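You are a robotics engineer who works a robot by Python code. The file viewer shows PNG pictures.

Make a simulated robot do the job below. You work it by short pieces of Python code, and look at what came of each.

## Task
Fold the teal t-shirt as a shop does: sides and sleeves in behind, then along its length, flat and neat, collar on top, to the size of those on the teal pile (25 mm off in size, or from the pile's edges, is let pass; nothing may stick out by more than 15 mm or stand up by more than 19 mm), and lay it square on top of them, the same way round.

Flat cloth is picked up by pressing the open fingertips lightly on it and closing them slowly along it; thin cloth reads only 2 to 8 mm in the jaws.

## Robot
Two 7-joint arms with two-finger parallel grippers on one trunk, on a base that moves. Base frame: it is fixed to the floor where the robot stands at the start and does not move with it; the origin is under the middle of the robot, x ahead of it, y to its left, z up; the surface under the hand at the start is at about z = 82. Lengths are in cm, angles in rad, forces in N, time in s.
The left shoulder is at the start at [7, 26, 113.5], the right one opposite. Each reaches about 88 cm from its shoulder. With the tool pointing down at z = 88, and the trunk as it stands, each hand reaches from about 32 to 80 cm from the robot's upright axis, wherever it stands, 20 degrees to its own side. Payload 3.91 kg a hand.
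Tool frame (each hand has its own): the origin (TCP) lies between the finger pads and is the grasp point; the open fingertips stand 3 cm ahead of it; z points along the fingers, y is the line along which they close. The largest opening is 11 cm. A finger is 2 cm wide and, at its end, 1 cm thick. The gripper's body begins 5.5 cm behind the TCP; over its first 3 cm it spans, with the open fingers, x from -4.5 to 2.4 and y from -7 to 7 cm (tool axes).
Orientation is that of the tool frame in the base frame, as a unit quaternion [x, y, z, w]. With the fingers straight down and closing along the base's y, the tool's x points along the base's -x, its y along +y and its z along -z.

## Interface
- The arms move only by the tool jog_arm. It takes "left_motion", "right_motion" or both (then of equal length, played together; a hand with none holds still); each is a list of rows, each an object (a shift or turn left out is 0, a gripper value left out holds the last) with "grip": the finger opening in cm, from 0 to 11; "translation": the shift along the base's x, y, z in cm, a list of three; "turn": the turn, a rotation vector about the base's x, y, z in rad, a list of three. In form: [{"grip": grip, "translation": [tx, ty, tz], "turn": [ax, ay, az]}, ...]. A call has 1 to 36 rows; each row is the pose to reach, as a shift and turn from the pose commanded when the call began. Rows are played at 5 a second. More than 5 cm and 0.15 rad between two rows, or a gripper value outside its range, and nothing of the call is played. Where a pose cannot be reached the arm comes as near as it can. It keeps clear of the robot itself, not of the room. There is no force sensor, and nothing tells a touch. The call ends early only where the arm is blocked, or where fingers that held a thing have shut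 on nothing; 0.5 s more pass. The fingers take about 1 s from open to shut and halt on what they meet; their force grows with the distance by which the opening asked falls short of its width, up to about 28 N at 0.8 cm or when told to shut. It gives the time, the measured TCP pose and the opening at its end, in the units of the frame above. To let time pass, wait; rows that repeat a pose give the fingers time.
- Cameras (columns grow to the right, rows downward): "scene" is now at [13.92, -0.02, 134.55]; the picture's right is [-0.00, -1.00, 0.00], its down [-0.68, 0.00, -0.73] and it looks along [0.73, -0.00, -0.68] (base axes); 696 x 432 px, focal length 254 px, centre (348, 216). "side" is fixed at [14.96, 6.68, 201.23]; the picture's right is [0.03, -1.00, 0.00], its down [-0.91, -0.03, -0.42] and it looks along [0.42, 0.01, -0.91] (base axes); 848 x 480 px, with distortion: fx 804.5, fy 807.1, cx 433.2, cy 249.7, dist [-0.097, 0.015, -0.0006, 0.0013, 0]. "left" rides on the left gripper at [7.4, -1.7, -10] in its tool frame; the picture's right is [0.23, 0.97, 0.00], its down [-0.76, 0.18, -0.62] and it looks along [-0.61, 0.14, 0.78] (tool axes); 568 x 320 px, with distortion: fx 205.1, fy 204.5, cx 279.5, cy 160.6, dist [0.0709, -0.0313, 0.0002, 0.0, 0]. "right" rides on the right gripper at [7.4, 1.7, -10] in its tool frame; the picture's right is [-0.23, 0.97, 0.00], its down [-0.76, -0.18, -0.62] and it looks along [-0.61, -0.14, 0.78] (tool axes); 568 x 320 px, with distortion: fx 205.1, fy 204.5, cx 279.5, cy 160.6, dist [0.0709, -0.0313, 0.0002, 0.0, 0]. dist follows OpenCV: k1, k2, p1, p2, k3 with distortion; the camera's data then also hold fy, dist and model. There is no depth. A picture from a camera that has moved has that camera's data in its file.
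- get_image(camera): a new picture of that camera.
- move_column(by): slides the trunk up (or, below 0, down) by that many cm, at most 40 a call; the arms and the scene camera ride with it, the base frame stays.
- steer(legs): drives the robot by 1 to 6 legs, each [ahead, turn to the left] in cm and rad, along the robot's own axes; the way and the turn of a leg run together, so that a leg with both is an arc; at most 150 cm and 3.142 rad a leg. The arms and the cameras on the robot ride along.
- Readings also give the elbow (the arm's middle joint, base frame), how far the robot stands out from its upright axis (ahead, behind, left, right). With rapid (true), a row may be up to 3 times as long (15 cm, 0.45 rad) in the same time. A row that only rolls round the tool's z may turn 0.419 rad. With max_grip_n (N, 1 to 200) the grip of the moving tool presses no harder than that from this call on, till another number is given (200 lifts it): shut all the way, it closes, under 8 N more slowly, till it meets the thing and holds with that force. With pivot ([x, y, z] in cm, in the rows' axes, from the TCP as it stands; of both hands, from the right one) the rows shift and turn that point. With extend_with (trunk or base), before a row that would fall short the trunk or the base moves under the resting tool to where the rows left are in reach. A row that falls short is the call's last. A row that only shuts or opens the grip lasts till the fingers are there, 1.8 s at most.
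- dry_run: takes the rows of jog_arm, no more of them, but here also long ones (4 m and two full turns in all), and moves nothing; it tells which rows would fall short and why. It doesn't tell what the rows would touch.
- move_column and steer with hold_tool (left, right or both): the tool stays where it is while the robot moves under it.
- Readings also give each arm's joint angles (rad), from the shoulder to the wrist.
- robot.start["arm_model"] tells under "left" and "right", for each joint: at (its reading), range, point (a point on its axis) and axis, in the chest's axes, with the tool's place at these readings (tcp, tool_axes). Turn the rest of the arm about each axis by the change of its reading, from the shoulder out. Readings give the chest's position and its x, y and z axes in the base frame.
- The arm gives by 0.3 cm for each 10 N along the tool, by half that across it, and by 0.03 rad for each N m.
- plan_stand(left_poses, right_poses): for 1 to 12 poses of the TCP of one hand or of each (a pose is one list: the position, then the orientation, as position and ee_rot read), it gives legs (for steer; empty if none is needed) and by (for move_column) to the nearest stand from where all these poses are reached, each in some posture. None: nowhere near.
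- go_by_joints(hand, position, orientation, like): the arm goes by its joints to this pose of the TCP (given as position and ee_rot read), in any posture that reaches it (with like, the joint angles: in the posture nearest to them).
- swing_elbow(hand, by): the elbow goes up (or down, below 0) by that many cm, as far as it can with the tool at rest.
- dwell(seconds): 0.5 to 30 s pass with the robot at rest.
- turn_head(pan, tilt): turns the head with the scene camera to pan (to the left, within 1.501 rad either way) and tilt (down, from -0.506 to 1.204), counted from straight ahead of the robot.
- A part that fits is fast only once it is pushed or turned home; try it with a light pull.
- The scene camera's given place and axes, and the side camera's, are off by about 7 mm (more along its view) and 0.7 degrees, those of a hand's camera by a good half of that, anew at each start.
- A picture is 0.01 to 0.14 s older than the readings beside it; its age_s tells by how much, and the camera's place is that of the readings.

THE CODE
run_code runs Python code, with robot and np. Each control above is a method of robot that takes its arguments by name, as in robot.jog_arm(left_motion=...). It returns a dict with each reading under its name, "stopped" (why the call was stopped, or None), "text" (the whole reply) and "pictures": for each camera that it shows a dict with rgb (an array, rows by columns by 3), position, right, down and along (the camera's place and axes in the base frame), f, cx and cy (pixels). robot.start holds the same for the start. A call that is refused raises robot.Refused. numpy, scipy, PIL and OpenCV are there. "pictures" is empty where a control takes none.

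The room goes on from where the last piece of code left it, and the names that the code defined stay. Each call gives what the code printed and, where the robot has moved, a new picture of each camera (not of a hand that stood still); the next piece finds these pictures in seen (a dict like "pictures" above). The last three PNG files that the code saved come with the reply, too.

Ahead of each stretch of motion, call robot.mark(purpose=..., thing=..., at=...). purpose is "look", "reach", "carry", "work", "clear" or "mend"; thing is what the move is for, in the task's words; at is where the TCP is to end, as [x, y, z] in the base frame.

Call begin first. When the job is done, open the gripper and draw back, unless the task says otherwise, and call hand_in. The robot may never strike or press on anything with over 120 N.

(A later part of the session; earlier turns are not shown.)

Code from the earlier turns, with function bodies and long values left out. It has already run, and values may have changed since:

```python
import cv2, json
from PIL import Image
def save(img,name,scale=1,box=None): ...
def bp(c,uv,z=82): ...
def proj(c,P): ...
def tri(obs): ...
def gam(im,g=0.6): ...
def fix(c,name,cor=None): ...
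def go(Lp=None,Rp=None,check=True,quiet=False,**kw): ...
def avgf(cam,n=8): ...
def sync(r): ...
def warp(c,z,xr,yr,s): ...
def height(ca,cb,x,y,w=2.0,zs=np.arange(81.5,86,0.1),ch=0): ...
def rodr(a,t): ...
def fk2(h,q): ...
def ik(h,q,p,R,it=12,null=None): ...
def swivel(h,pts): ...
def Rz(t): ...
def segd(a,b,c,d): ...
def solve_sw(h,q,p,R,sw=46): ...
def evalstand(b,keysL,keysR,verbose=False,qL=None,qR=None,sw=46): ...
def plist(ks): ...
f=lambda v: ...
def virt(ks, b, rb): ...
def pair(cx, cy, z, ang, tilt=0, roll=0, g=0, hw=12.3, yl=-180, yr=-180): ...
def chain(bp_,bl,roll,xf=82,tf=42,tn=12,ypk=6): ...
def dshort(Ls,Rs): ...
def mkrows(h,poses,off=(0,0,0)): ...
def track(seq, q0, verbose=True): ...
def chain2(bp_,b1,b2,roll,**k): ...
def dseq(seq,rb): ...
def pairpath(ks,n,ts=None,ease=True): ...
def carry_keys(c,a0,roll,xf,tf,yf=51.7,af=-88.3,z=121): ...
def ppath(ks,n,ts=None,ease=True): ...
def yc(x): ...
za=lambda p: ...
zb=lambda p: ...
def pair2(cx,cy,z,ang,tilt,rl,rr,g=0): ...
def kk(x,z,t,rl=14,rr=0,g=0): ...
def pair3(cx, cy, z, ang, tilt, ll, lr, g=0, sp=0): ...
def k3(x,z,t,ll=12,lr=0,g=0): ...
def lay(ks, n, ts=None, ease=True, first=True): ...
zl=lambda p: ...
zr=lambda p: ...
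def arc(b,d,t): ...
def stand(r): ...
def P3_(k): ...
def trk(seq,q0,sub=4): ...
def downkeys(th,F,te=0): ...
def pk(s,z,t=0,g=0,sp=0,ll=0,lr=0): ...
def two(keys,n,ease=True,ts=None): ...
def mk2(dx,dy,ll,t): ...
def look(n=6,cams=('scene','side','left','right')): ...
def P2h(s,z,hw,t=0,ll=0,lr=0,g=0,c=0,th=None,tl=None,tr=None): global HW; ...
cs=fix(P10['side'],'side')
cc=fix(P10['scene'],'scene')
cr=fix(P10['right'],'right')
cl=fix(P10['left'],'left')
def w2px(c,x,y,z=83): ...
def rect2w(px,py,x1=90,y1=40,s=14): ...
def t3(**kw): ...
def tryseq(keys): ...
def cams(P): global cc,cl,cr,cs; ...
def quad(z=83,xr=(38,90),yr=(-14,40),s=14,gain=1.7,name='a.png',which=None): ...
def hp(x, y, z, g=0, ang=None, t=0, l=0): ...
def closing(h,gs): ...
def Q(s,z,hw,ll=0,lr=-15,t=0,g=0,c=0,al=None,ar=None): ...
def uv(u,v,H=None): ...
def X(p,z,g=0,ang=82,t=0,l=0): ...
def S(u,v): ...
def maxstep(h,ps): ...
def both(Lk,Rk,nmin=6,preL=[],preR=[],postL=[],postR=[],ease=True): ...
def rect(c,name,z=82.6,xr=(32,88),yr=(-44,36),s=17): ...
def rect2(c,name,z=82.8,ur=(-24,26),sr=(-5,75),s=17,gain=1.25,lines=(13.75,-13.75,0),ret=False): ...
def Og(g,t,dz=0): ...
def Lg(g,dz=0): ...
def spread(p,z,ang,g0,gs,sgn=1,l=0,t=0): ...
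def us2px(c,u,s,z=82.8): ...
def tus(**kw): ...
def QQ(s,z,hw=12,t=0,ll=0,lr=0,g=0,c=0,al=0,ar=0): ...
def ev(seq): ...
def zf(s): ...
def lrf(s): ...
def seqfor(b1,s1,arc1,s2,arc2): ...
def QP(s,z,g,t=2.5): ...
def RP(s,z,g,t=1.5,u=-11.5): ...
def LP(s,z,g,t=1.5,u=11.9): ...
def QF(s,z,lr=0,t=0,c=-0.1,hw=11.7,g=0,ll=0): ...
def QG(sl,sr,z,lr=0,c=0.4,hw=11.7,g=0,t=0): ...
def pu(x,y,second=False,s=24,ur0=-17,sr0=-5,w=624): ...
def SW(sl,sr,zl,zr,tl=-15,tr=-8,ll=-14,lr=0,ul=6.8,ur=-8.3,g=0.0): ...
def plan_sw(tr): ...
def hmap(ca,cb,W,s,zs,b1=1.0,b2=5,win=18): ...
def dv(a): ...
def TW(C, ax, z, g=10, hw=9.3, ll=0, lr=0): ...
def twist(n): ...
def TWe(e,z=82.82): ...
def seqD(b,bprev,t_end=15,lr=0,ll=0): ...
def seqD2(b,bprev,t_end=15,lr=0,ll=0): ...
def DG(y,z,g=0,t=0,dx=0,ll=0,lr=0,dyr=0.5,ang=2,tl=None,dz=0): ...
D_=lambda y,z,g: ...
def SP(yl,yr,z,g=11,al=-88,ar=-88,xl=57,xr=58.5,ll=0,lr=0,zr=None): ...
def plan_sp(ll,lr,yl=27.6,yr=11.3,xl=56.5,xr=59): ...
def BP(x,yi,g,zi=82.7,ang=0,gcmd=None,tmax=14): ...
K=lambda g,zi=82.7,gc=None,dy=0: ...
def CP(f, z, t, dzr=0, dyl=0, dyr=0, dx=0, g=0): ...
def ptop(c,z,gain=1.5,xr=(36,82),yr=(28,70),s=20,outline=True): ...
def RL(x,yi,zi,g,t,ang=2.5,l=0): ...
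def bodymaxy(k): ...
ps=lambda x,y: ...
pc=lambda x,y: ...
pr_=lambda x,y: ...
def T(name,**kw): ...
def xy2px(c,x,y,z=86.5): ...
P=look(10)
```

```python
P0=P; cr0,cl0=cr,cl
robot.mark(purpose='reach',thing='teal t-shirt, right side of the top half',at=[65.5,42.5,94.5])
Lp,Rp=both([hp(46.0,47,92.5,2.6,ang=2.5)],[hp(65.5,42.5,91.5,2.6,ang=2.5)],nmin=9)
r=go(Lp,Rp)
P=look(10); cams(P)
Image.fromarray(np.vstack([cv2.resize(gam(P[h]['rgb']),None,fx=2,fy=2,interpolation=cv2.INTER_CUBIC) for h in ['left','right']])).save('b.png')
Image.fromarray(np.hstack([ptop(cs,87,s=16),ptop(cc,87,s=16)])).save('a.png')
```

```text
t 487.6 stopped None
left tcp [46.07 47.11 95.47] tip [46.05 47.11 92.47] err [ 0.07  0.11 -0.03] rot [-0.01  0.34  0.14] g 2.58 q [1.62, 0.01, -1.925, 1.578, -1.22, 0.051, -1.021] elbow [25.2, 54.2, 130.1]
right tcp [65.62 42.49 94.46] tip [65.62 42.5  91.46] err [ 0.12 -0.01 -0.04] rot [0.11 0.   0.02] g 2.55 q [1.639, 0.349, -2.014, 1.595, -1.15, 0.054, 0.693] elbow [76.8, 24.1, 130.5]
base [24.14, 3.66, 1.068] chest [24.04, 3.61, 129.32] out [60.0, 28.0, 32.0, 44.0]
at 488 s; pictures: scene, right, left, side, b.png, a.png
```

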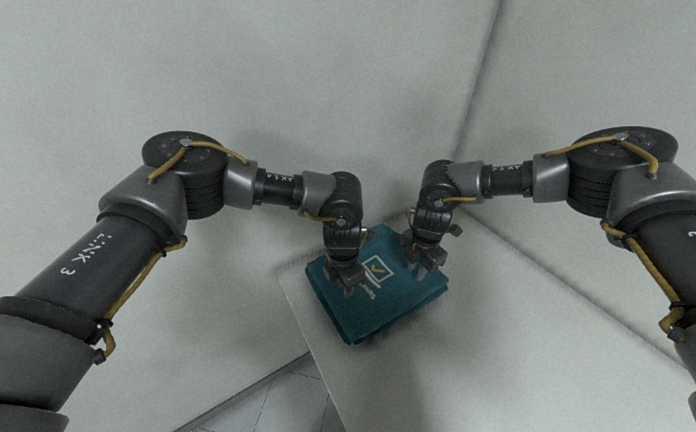

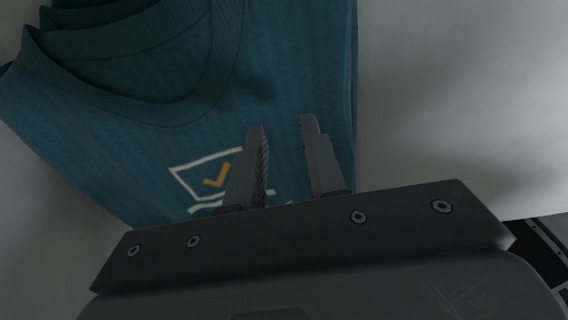

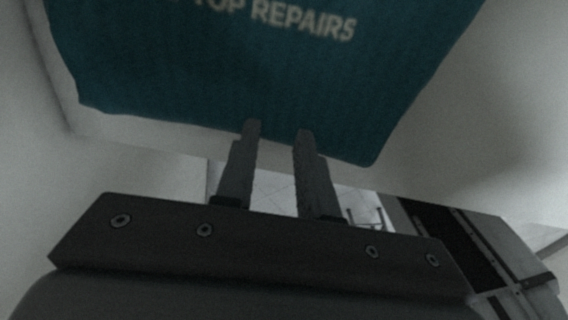

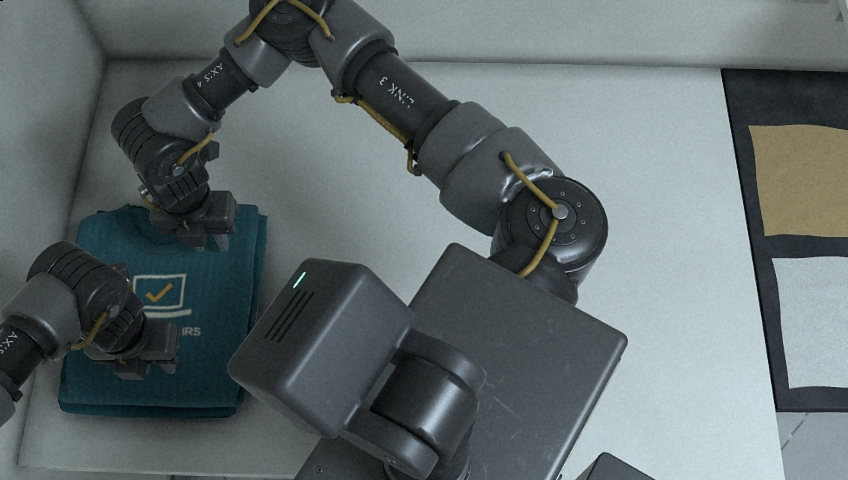

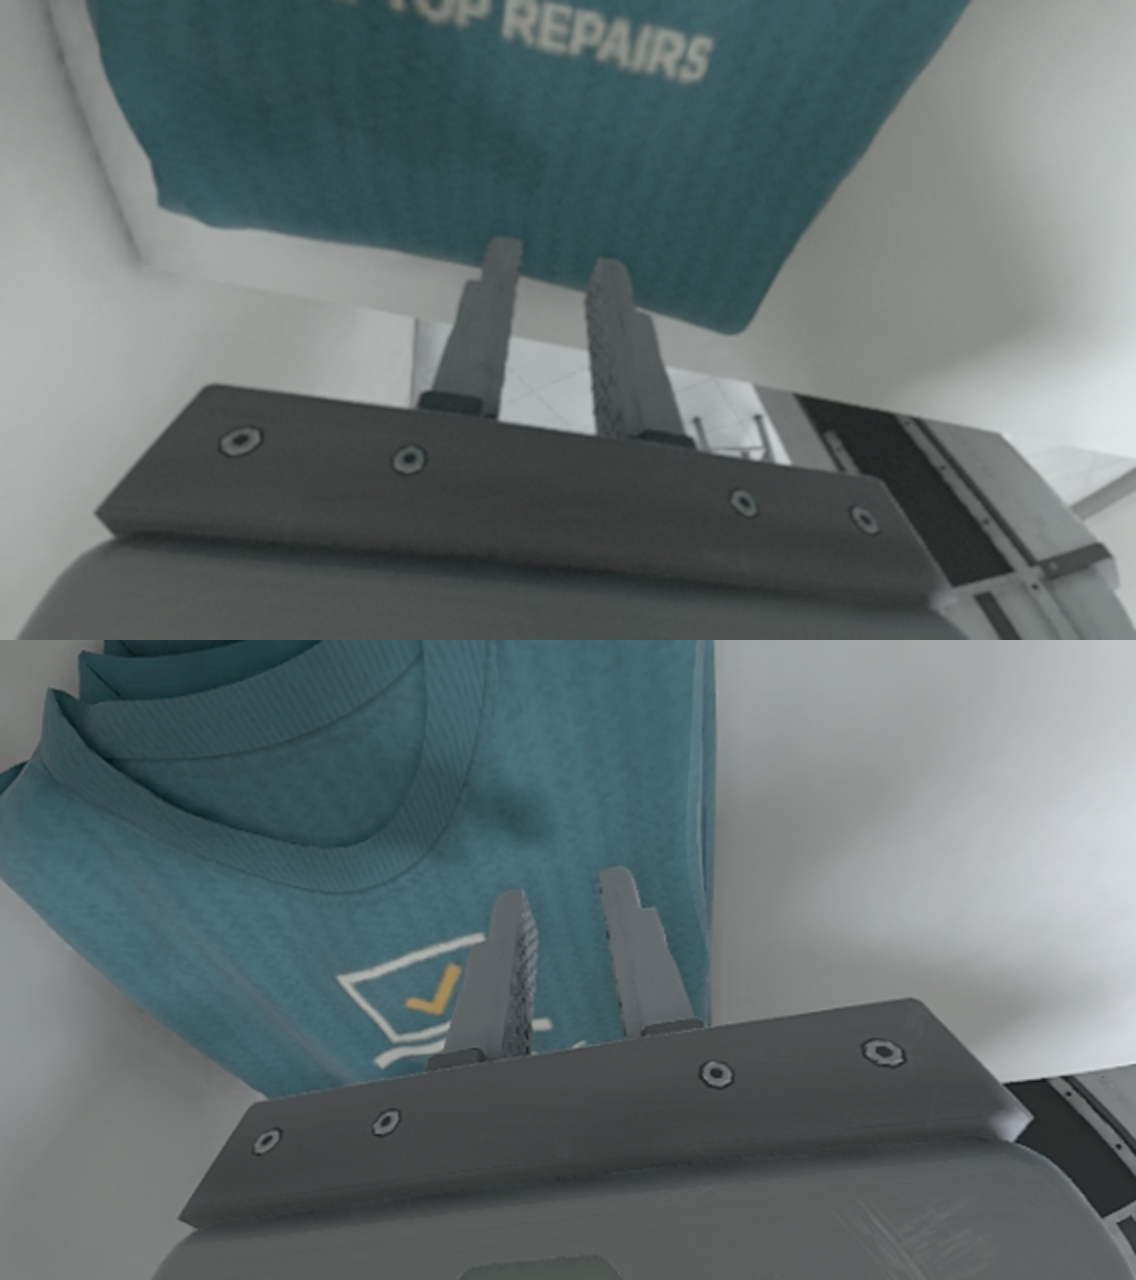

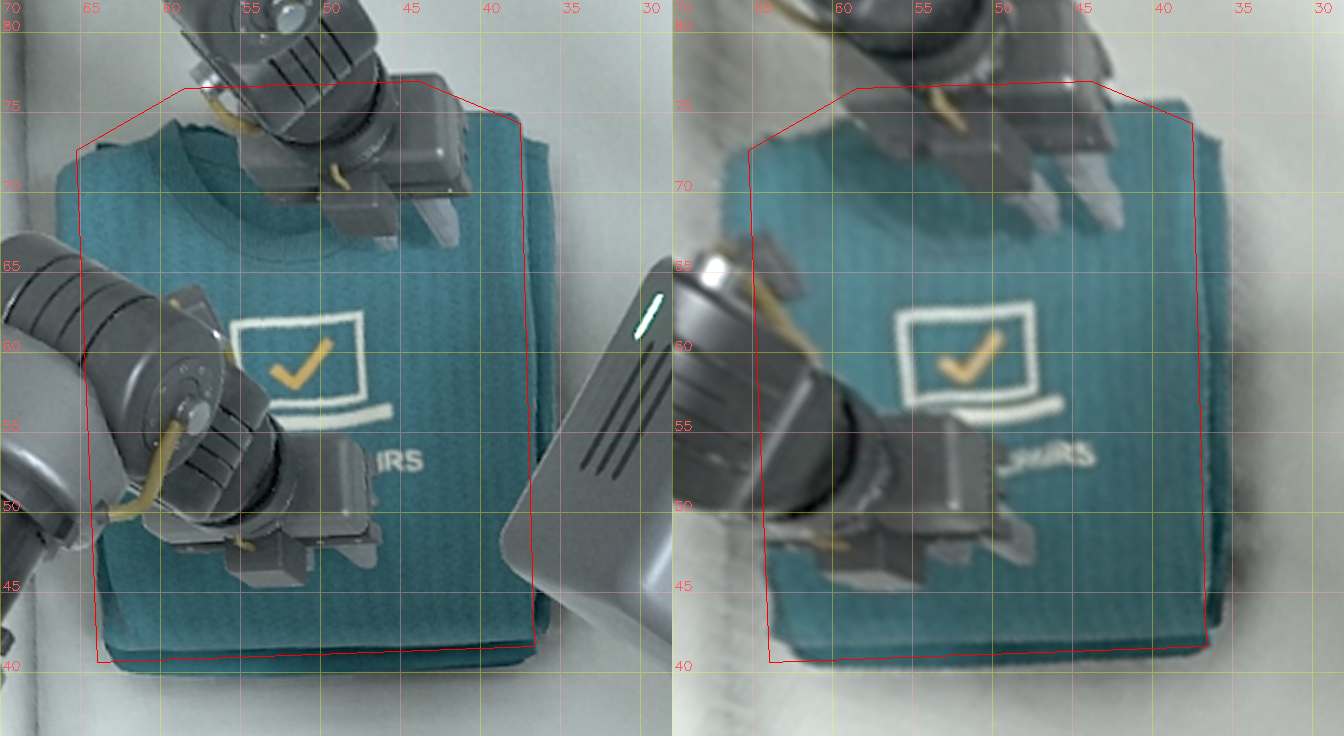

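```python
cr1=fix(avgf('right',40),'right'); cl1=fix(avgf('left',40),'left'); cs1=fix(avgf('side',20),'side')
def grid(xr,yr,s):
    xs=xr[1]-np.arange(int((xr[1]-xr[0])*s))/s; ys=yr[1]-np.arange(int((yr[1]-yr[0])*s))/s
    return np.stack(np.meshgrid(xs,ys,indexing='ij'),-1)
def showh(H,S,W,s,step=2,thr=0.3):
    ys=W[0,::step*s,1]
    print('      '+' '.join('%5.0f'%y for y in ys))
    for i in range(0,W.shape[0],step*s):
        print('%5.0f '%W[i,0,0]+' '.join(('%5.1f'%H[i,j] if S[i,j]>thr else '    .') for j in range(0,W.shape[1],step*s)))
s=10; zs=np.arange(85,90.5,0.1)
W=grid((54,77),(35,67),s); H,S=hmap(cr0,cr1,W,s,zs,win=12); showh(H,S,W,s)
W=grid((40,58),(35,67),s); H,S=hmap(cl0,cl1,W,s,zs,win=12); showh(H,S,W,s)
Image.fromarray(np.hstack([ptop(dict(cr1,rgb=cr1['rgb'].astype(np.uint8)),87.3,s=16),ptop(cr0,87.3,s=16)])).save('a.png')
Image.fromarray(np.hstack([ptop(dict(cl1,rgb=cl1['rgb'].astype(np.uint8)),87.5,s=16),ptop(cl0,87.5,s=16)])).save('b.png')
```

```text
67    65    63    61    59    57    55    53    51    49    47    45    43    41    39    37
   77     .  85.5     .  89.0     .     .     .     .     .     .     .     .  89.8  87.3  85.1  85.1
   75     .     .     .     .     .     .     .     .     .     .     .     .     .  87.3  85.1     .
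   73     .     .     .     .     .  87.7     .     .     .     .     .     .     .     .     .     .
   71     .     .     .  88.1  87.8  87.6  87.0  87.0  87.0     .     .     .     .     .     .     .
   69     .     .     .  88.1  88.0  87.6  87.0  86.9  87.0  87.2  87.7  87.8     .     .     .     .
   67     .     .  88.6  88.4  88.3  87.8  87.6  87.4  87.5  87.6  87.8  90.4     .     .     .     .
   65  90.4  88.9  88.8  88.7  88.6  88.1  87.9  88.1  87.9  87.8  87.9  88.0  88.0     .     .     .
   63  88.9  88.9  88.9  88.8  88.8  88.3  88.2  88.3  88.1  87.9  88.1  88.1  86.3  86.3  86.6  86.8
   61  86.4     .  87.2  88.8  88.8  88.6  88.5  88.4  88.0  88.0     .  86.7  88.1  86.2  86.7  86.8
   59  87.8     .  87.3  88.8  88.8  86.1  88.4  88.3  88.0  88.0     .  85.0  88.1  88.1  88.1  87.7
   57  87.7  89.5  89.5     .  87.7  86.3  88.3  88.3  88.1     .     .     .  88.1  88.2  88.4  88.7
   55  87.3  89.3  89.5  87.5  90.4  86.6  88.1  88.2  87.8     .     .     .  88.1  88.2  86.7     .
         67    65    63    61    59    57    55    53    51    49    47    45    43    41    39    37
   58     .     .     .     .     .     .     .     .     .     .     .     .     .     .     .     .
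   56     .     .     .     .     .     .     .     .     .     .     .     .     .     .     .     .
   54     .     .     .     .     .     .     .  85.0  87.8  88.1  88.3     .     .     .     .     .
   52     .     .     .     .     .     .     .     .  87.5  87.9  88.2  88.2  88.0  87.8     .     .
   50     .     .     .     .     .     .     .  87.8  87.8  87.9  88.0  88.1  88.0  88.0  88.1     .
   48     .     .     .  88.3  88.1  88.0  87.8  87.7  87.7  87.7  87.8  88.0  88.0  88.2  88.4  88.9
   46  89.4  87.5  87.7  88.3  88.1  87.8  87.7  87.6  87.6  87.7  87.8  87.9  88.1  88.4  88.7  89.1
   44  90.0  87.1  87.6  85.6  88.3  85.0  87.6  87.6  87.6  87.6  87.8  87.9  85.0  88.6  88.8  89.1
   42  86.3  87.4  87.4  88.1  88.3     .  85.0  87.6  87.5     .  87.8  87.4     .  88.4  88.7  89.1
at 488 s; pictures: a.png, b.png
```

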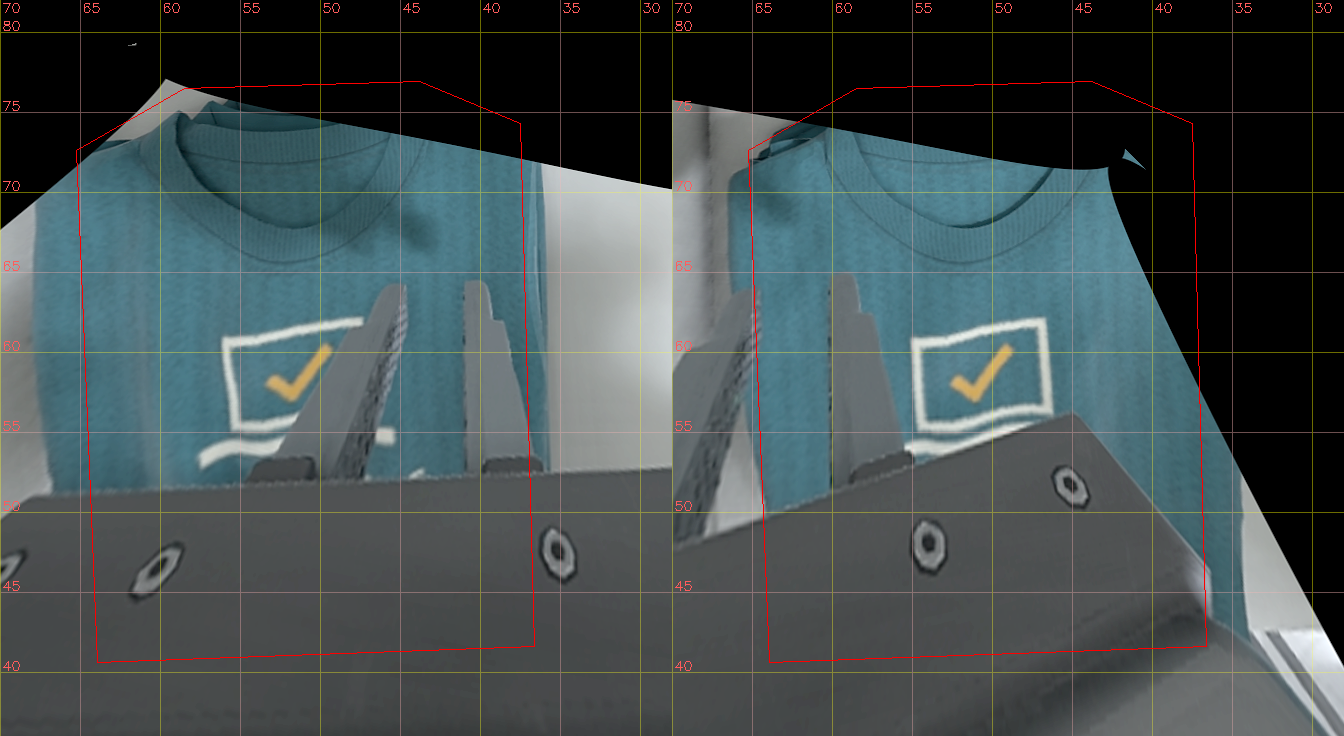

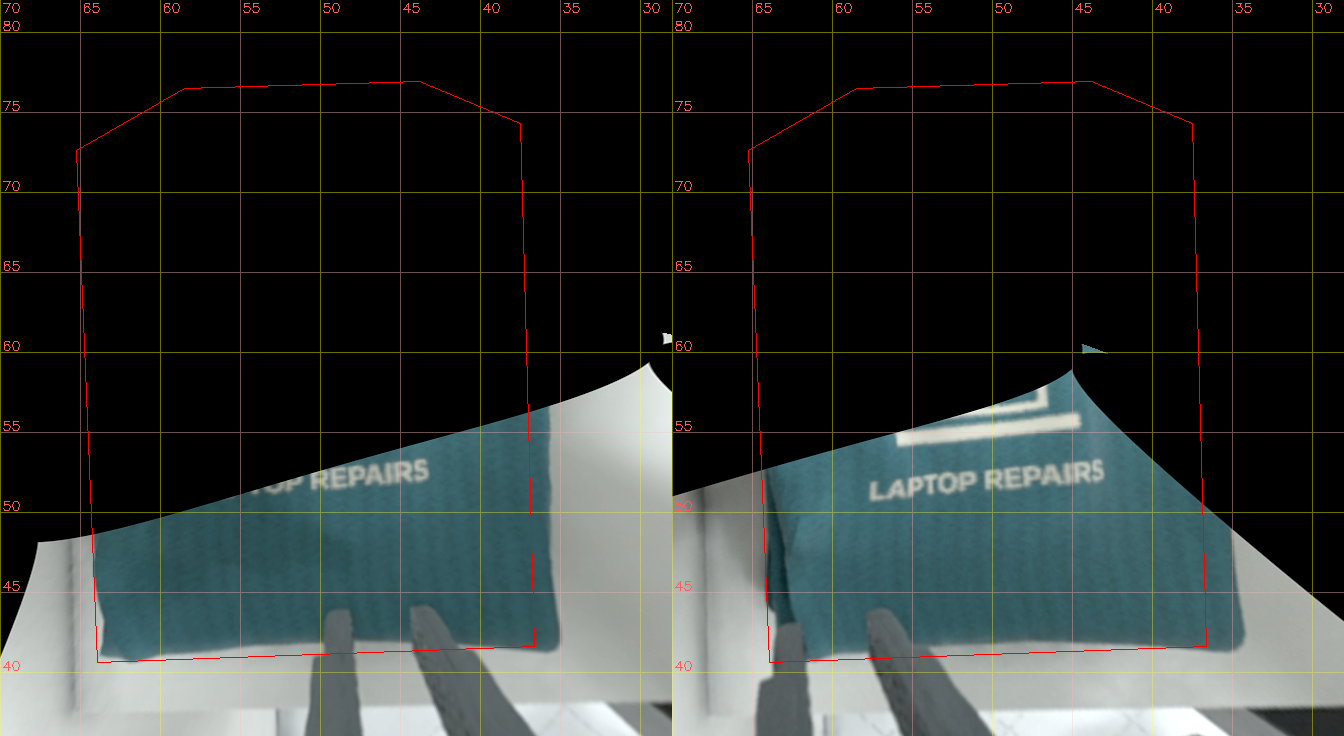

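```python
robot.mark(purpose='work',thing='teal t-shirt: ease the top half square over the hem half',at=[65.5,41.3,89.9])
K=lambda d,z: hp(65.5+0.044*d,42.5-d,z,2.6,ang=2.5)
Rp=[K(0,z) for z in (90.3,88.8,87.7,87.1,86.9)]+[K(d,86.9) for d in (0.1,0.4,0.7,1.0,1.2)]
r=go(None,Rp)
P=look(10); cams(P)
Image.fromarray(np.hstack([ptop(cs1 if cs1['rgb'].dtype==np.uint8 else dict(cs1,rgb=cs1['rgb'].astype(np.uint8)),87.5,s=16),ptop(cs,87.5,s=16)])).save('a.png')
save(gam(P['right']['rgb']),'b.png',2.2)
```

```text
t 489.9 stopped None
left tcp [46.02 47.15 95.45] tip [46.   47.15 92.45] err [ 0.02  0.15 -0.05] rot [-0.01  0.34  0.14] g 2.58 q [1.62, 0.01, -1.925, 1.578, -1.22, 0.051, -1.023] elbow [25.2, 54.2, 130.1]
right tcp [65.57 41.42 89.93] tip [65.57 41.43 86.93] err [0.02 0.12 0.03] rot [0.23 0.   0.02] g 2.55 q [1.552, 0.354, -2.033, 1.573, -1.098, -0.019, 0.668] elbow [77.0, 23.8, 127.3]
base [24.15, 3.67, 1.068] chest [23.99, 3.65, 129.32] out [59.0, 28.0, 33.0, 44.0]
at 490 s; pictures: scene, right, side, a.png, b.png
```

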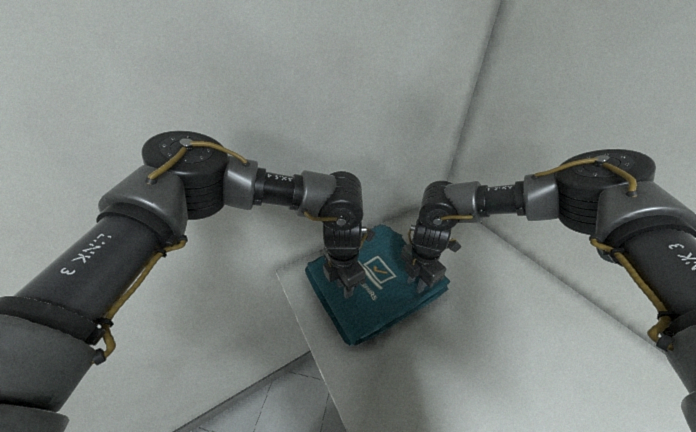

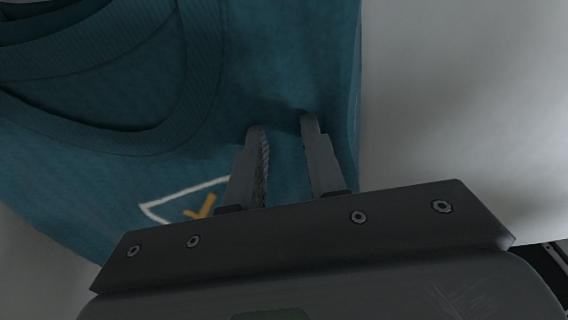

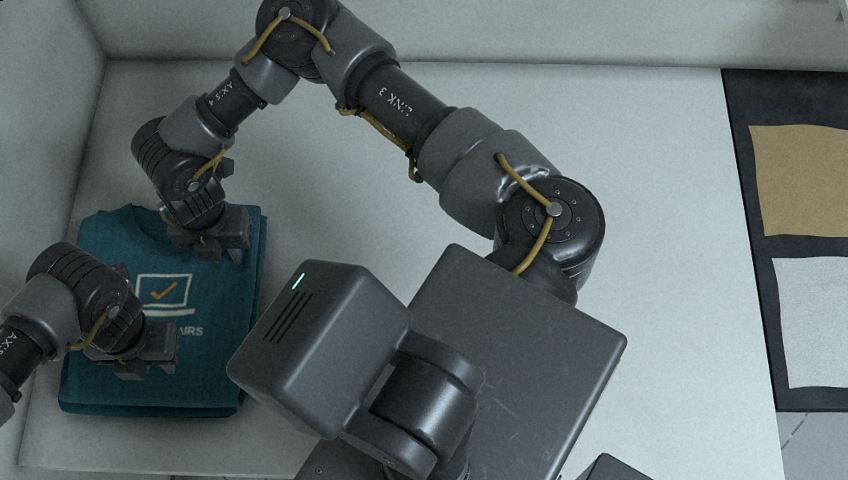

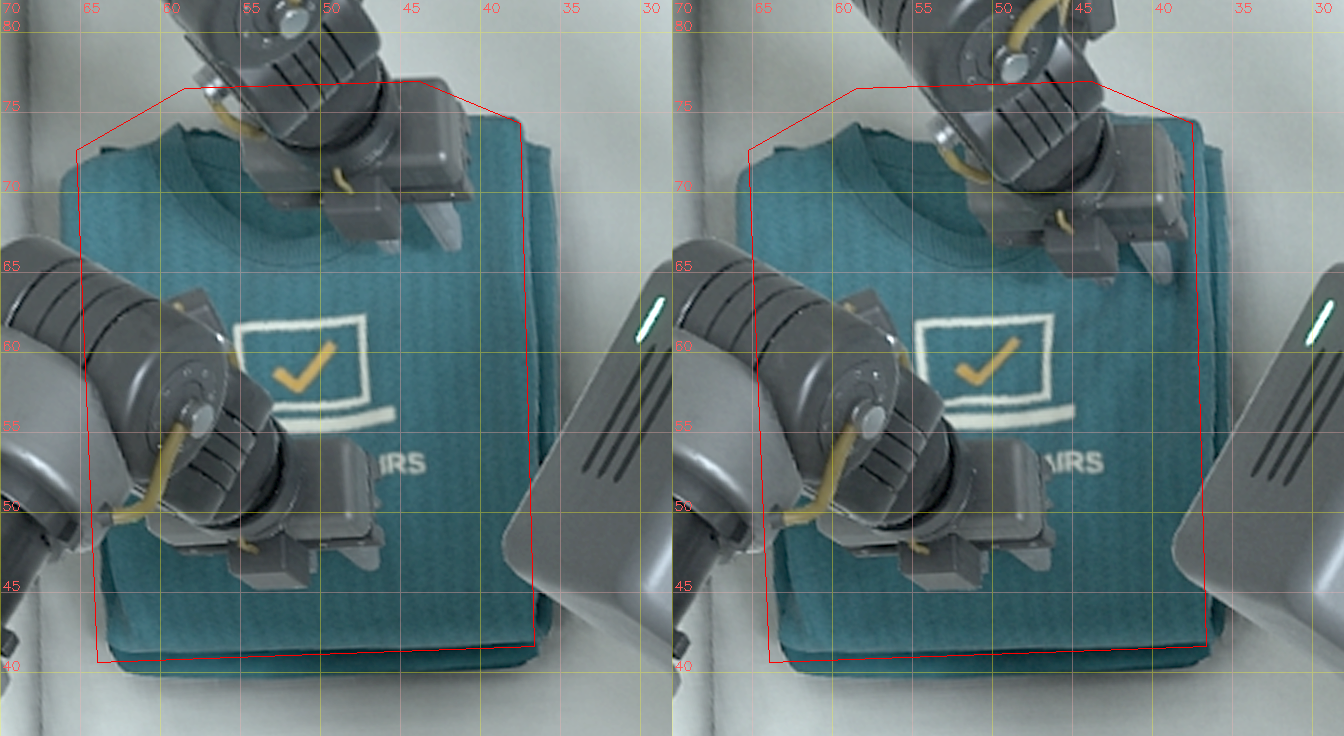

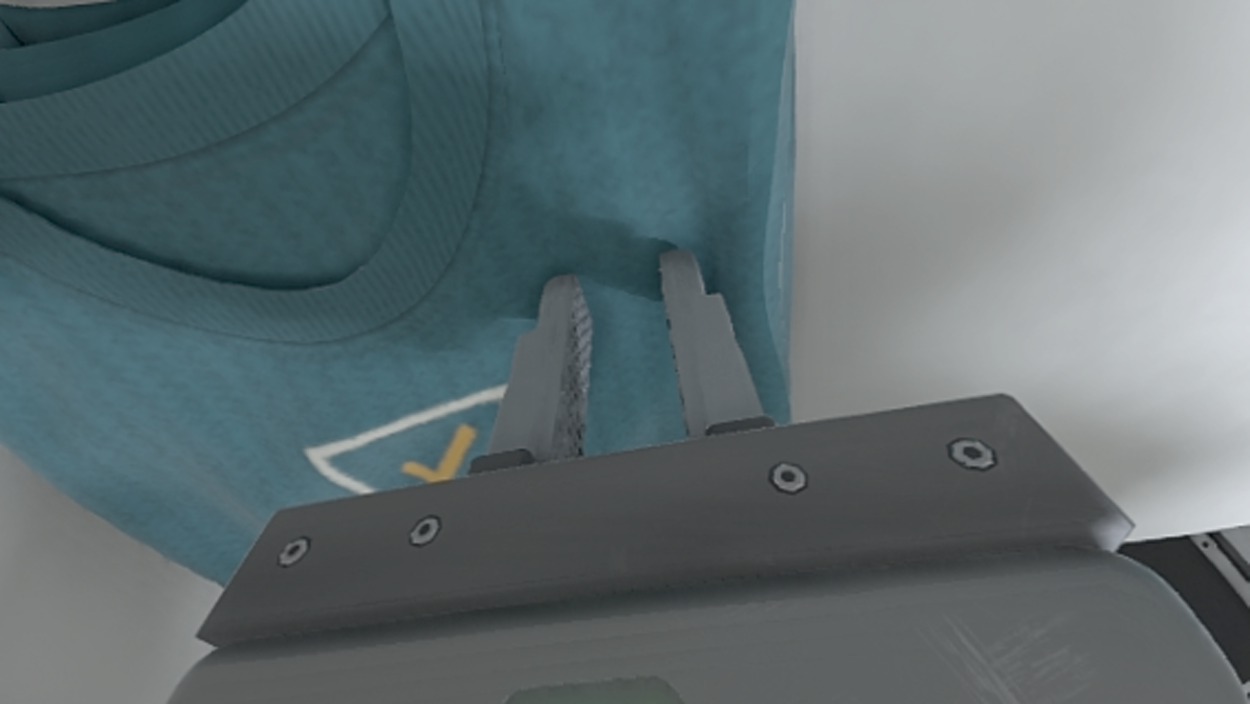

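```python
cs_a=cs
Rp=[K(d,86.9) for d in (1.4,1.7,2.0,2.15)]
r=go(None,Rp)
P=look(10); cams(P)
Image.fromarray(np.hstack([ptop(cs_a,87.5,s=16),ptop(cs,87.5,s=16)])).save('a.png')
save(gam(P['right']['rgb']),'b.png',2.2)
```

```text
t 491.4 stopped None
left tcp [46.03 47.14 95.46] tip [46.01 47.14 92.46] err [ 0.03  0.14 -0.04] rot [-0.01  0.34  0.14] g 2.58 q [1.62, 0.01, -1.925, 1.578, -1.22, 0.051, -1.023] elbow [25.2, 54.2, 130.1]
right tcp [65.65 40.34 89.97] tip [65.65 40.35 86.97] err [ 0.06 -0.01  0.07] rot [0.11 0.   0.02] g 2.55 q [1.553, 0.379, -2.033, 1.618, -1.101, -0.038, 0.682] elbow [77.6, 23.2, 127.3]
base [24.14, 3.66, 1.068] chest [24.0, 3.63, 129.32] out [58.0, 28.0, 32.0, 45.0]
at 491 s; pictures: scene, right, side, a.png, b.png
```

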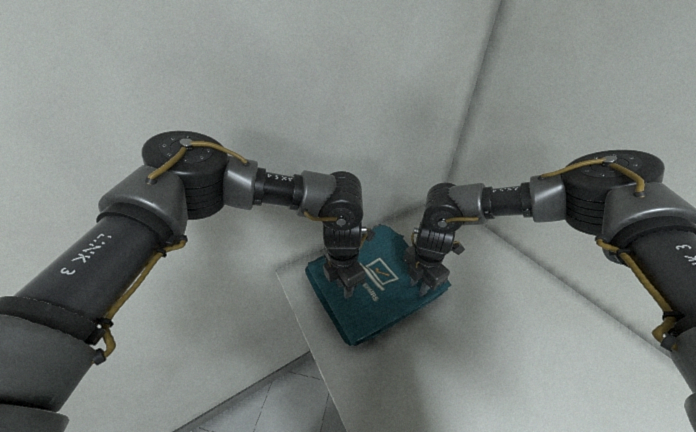

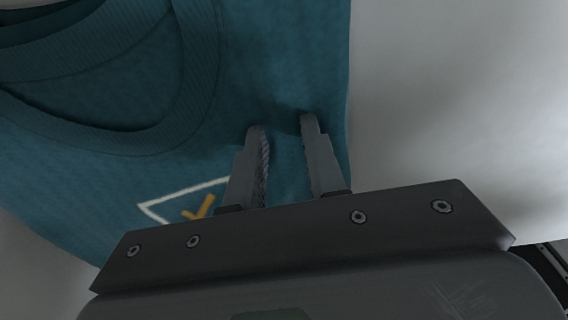

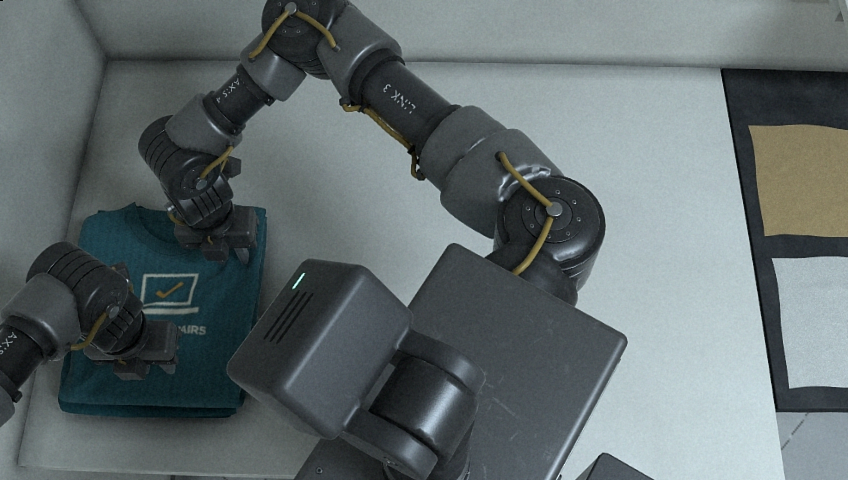

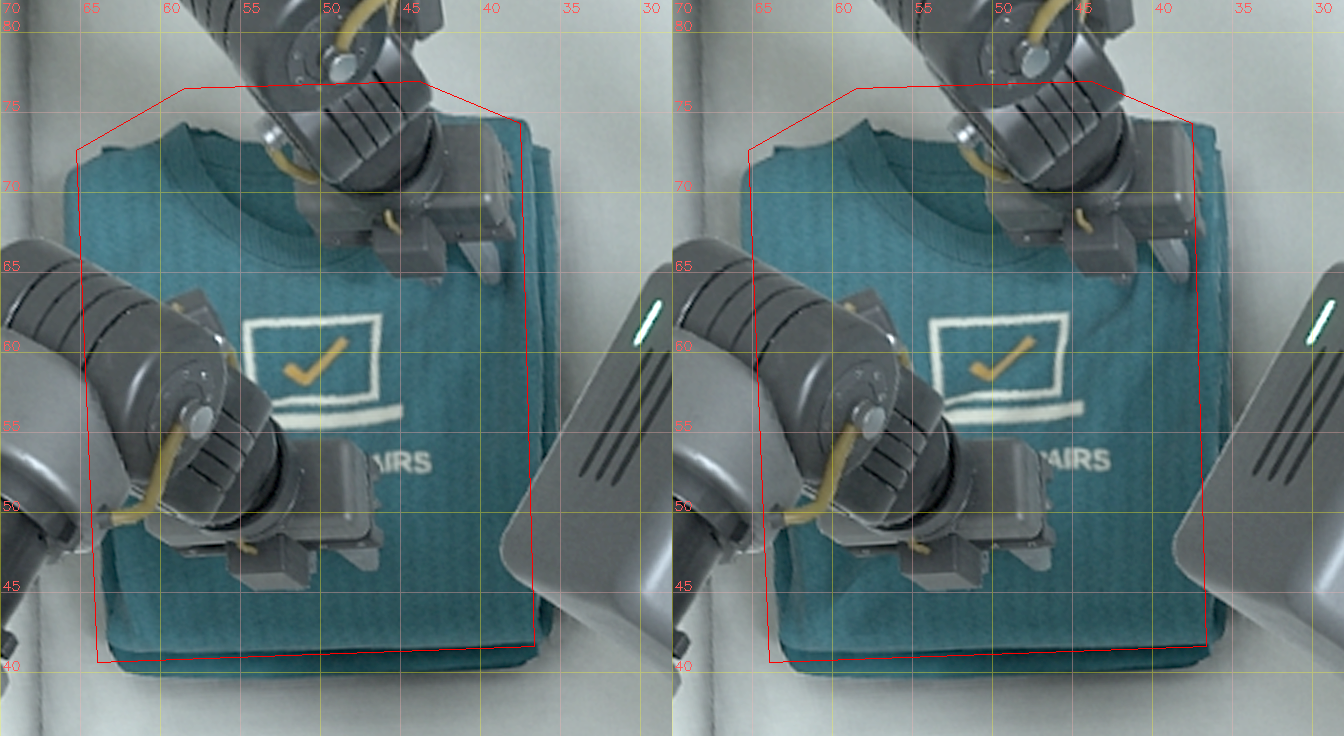

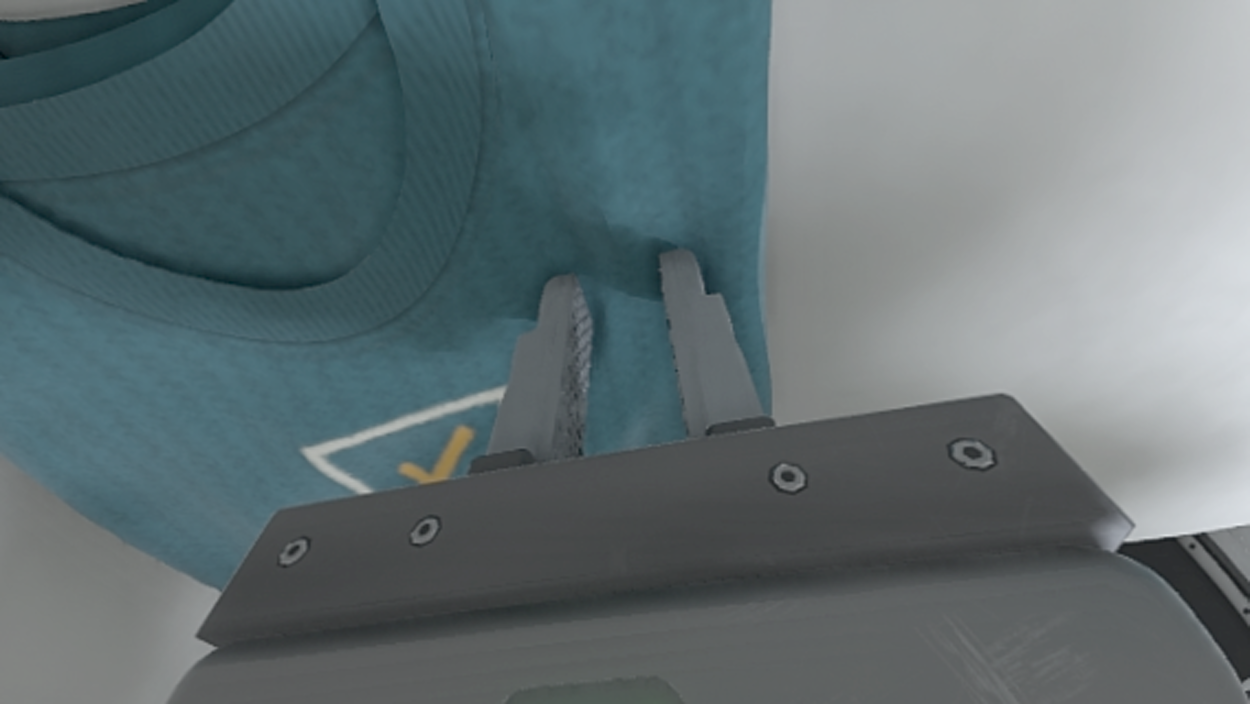

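```python
cs_b=cs; cr_b=fix(avgf('right',30),'right')
robot.mark(purpose='reach',thing='teal t-shirt, high spots to pat flat',at=[44.5,41,95])
Lk=[hp(45.0,41.0,92.0,2.6,ang=2.5)]
Rk=[K(2.15,89.0),hp(66.5,41.0,93.0,2.6,ang=2.5)]
Lp,Rp=both(Lk,Rk,nmin=7)
r=go(Lp,Rp)
P=look(20); cams(P)
Image.fromarray(np.hstack([ptop(cs_b,87.5,s=16),ptop(cs,87.5,s=16)])).save('a.png')
Image.fromarray(np.vstack([cv2.resize(gam(P[h]['rgb']),None,fx=2,fy=2,interpolation=cv2.INTER_CUBIC) for h in ['left','right']])).save('b.png')
save(gam(P['scene']['rgb']),'c.png',6,(290,205,470,360))
```

```text
t 493.2 stopped None
left tcp [45.04 41.11 94.98] tip [45.02 41.11 91.98] err [ 0.04  0.11 -0.02] rot [-0.01  0.34  0.14] g 2.58 q [1.592, -0.033, -1.895, 1.74, -1.25, -0.03, -0.824] elbow [26.6, 53.3, 129.2]
right tcp [66.59 40.99 96.02] tip [66.59 40.99 93.02] err [ 0.09 -0.01  0.02] rot [0.   0.   0.02] g 2.55 q [1.67, 0.4, -2.007, 1.665, -1.166, 0.056, 0.707] elbow [78.2, 22.6, 131.7]
base [24.14, 3.66, 1.068] chest [24.03, 3.61, 129.42] out [59.0, 28.0, 32.0, 46.0]
at 493 s; pictures: scene, right, left, side, a.png, b.png, c.png
```

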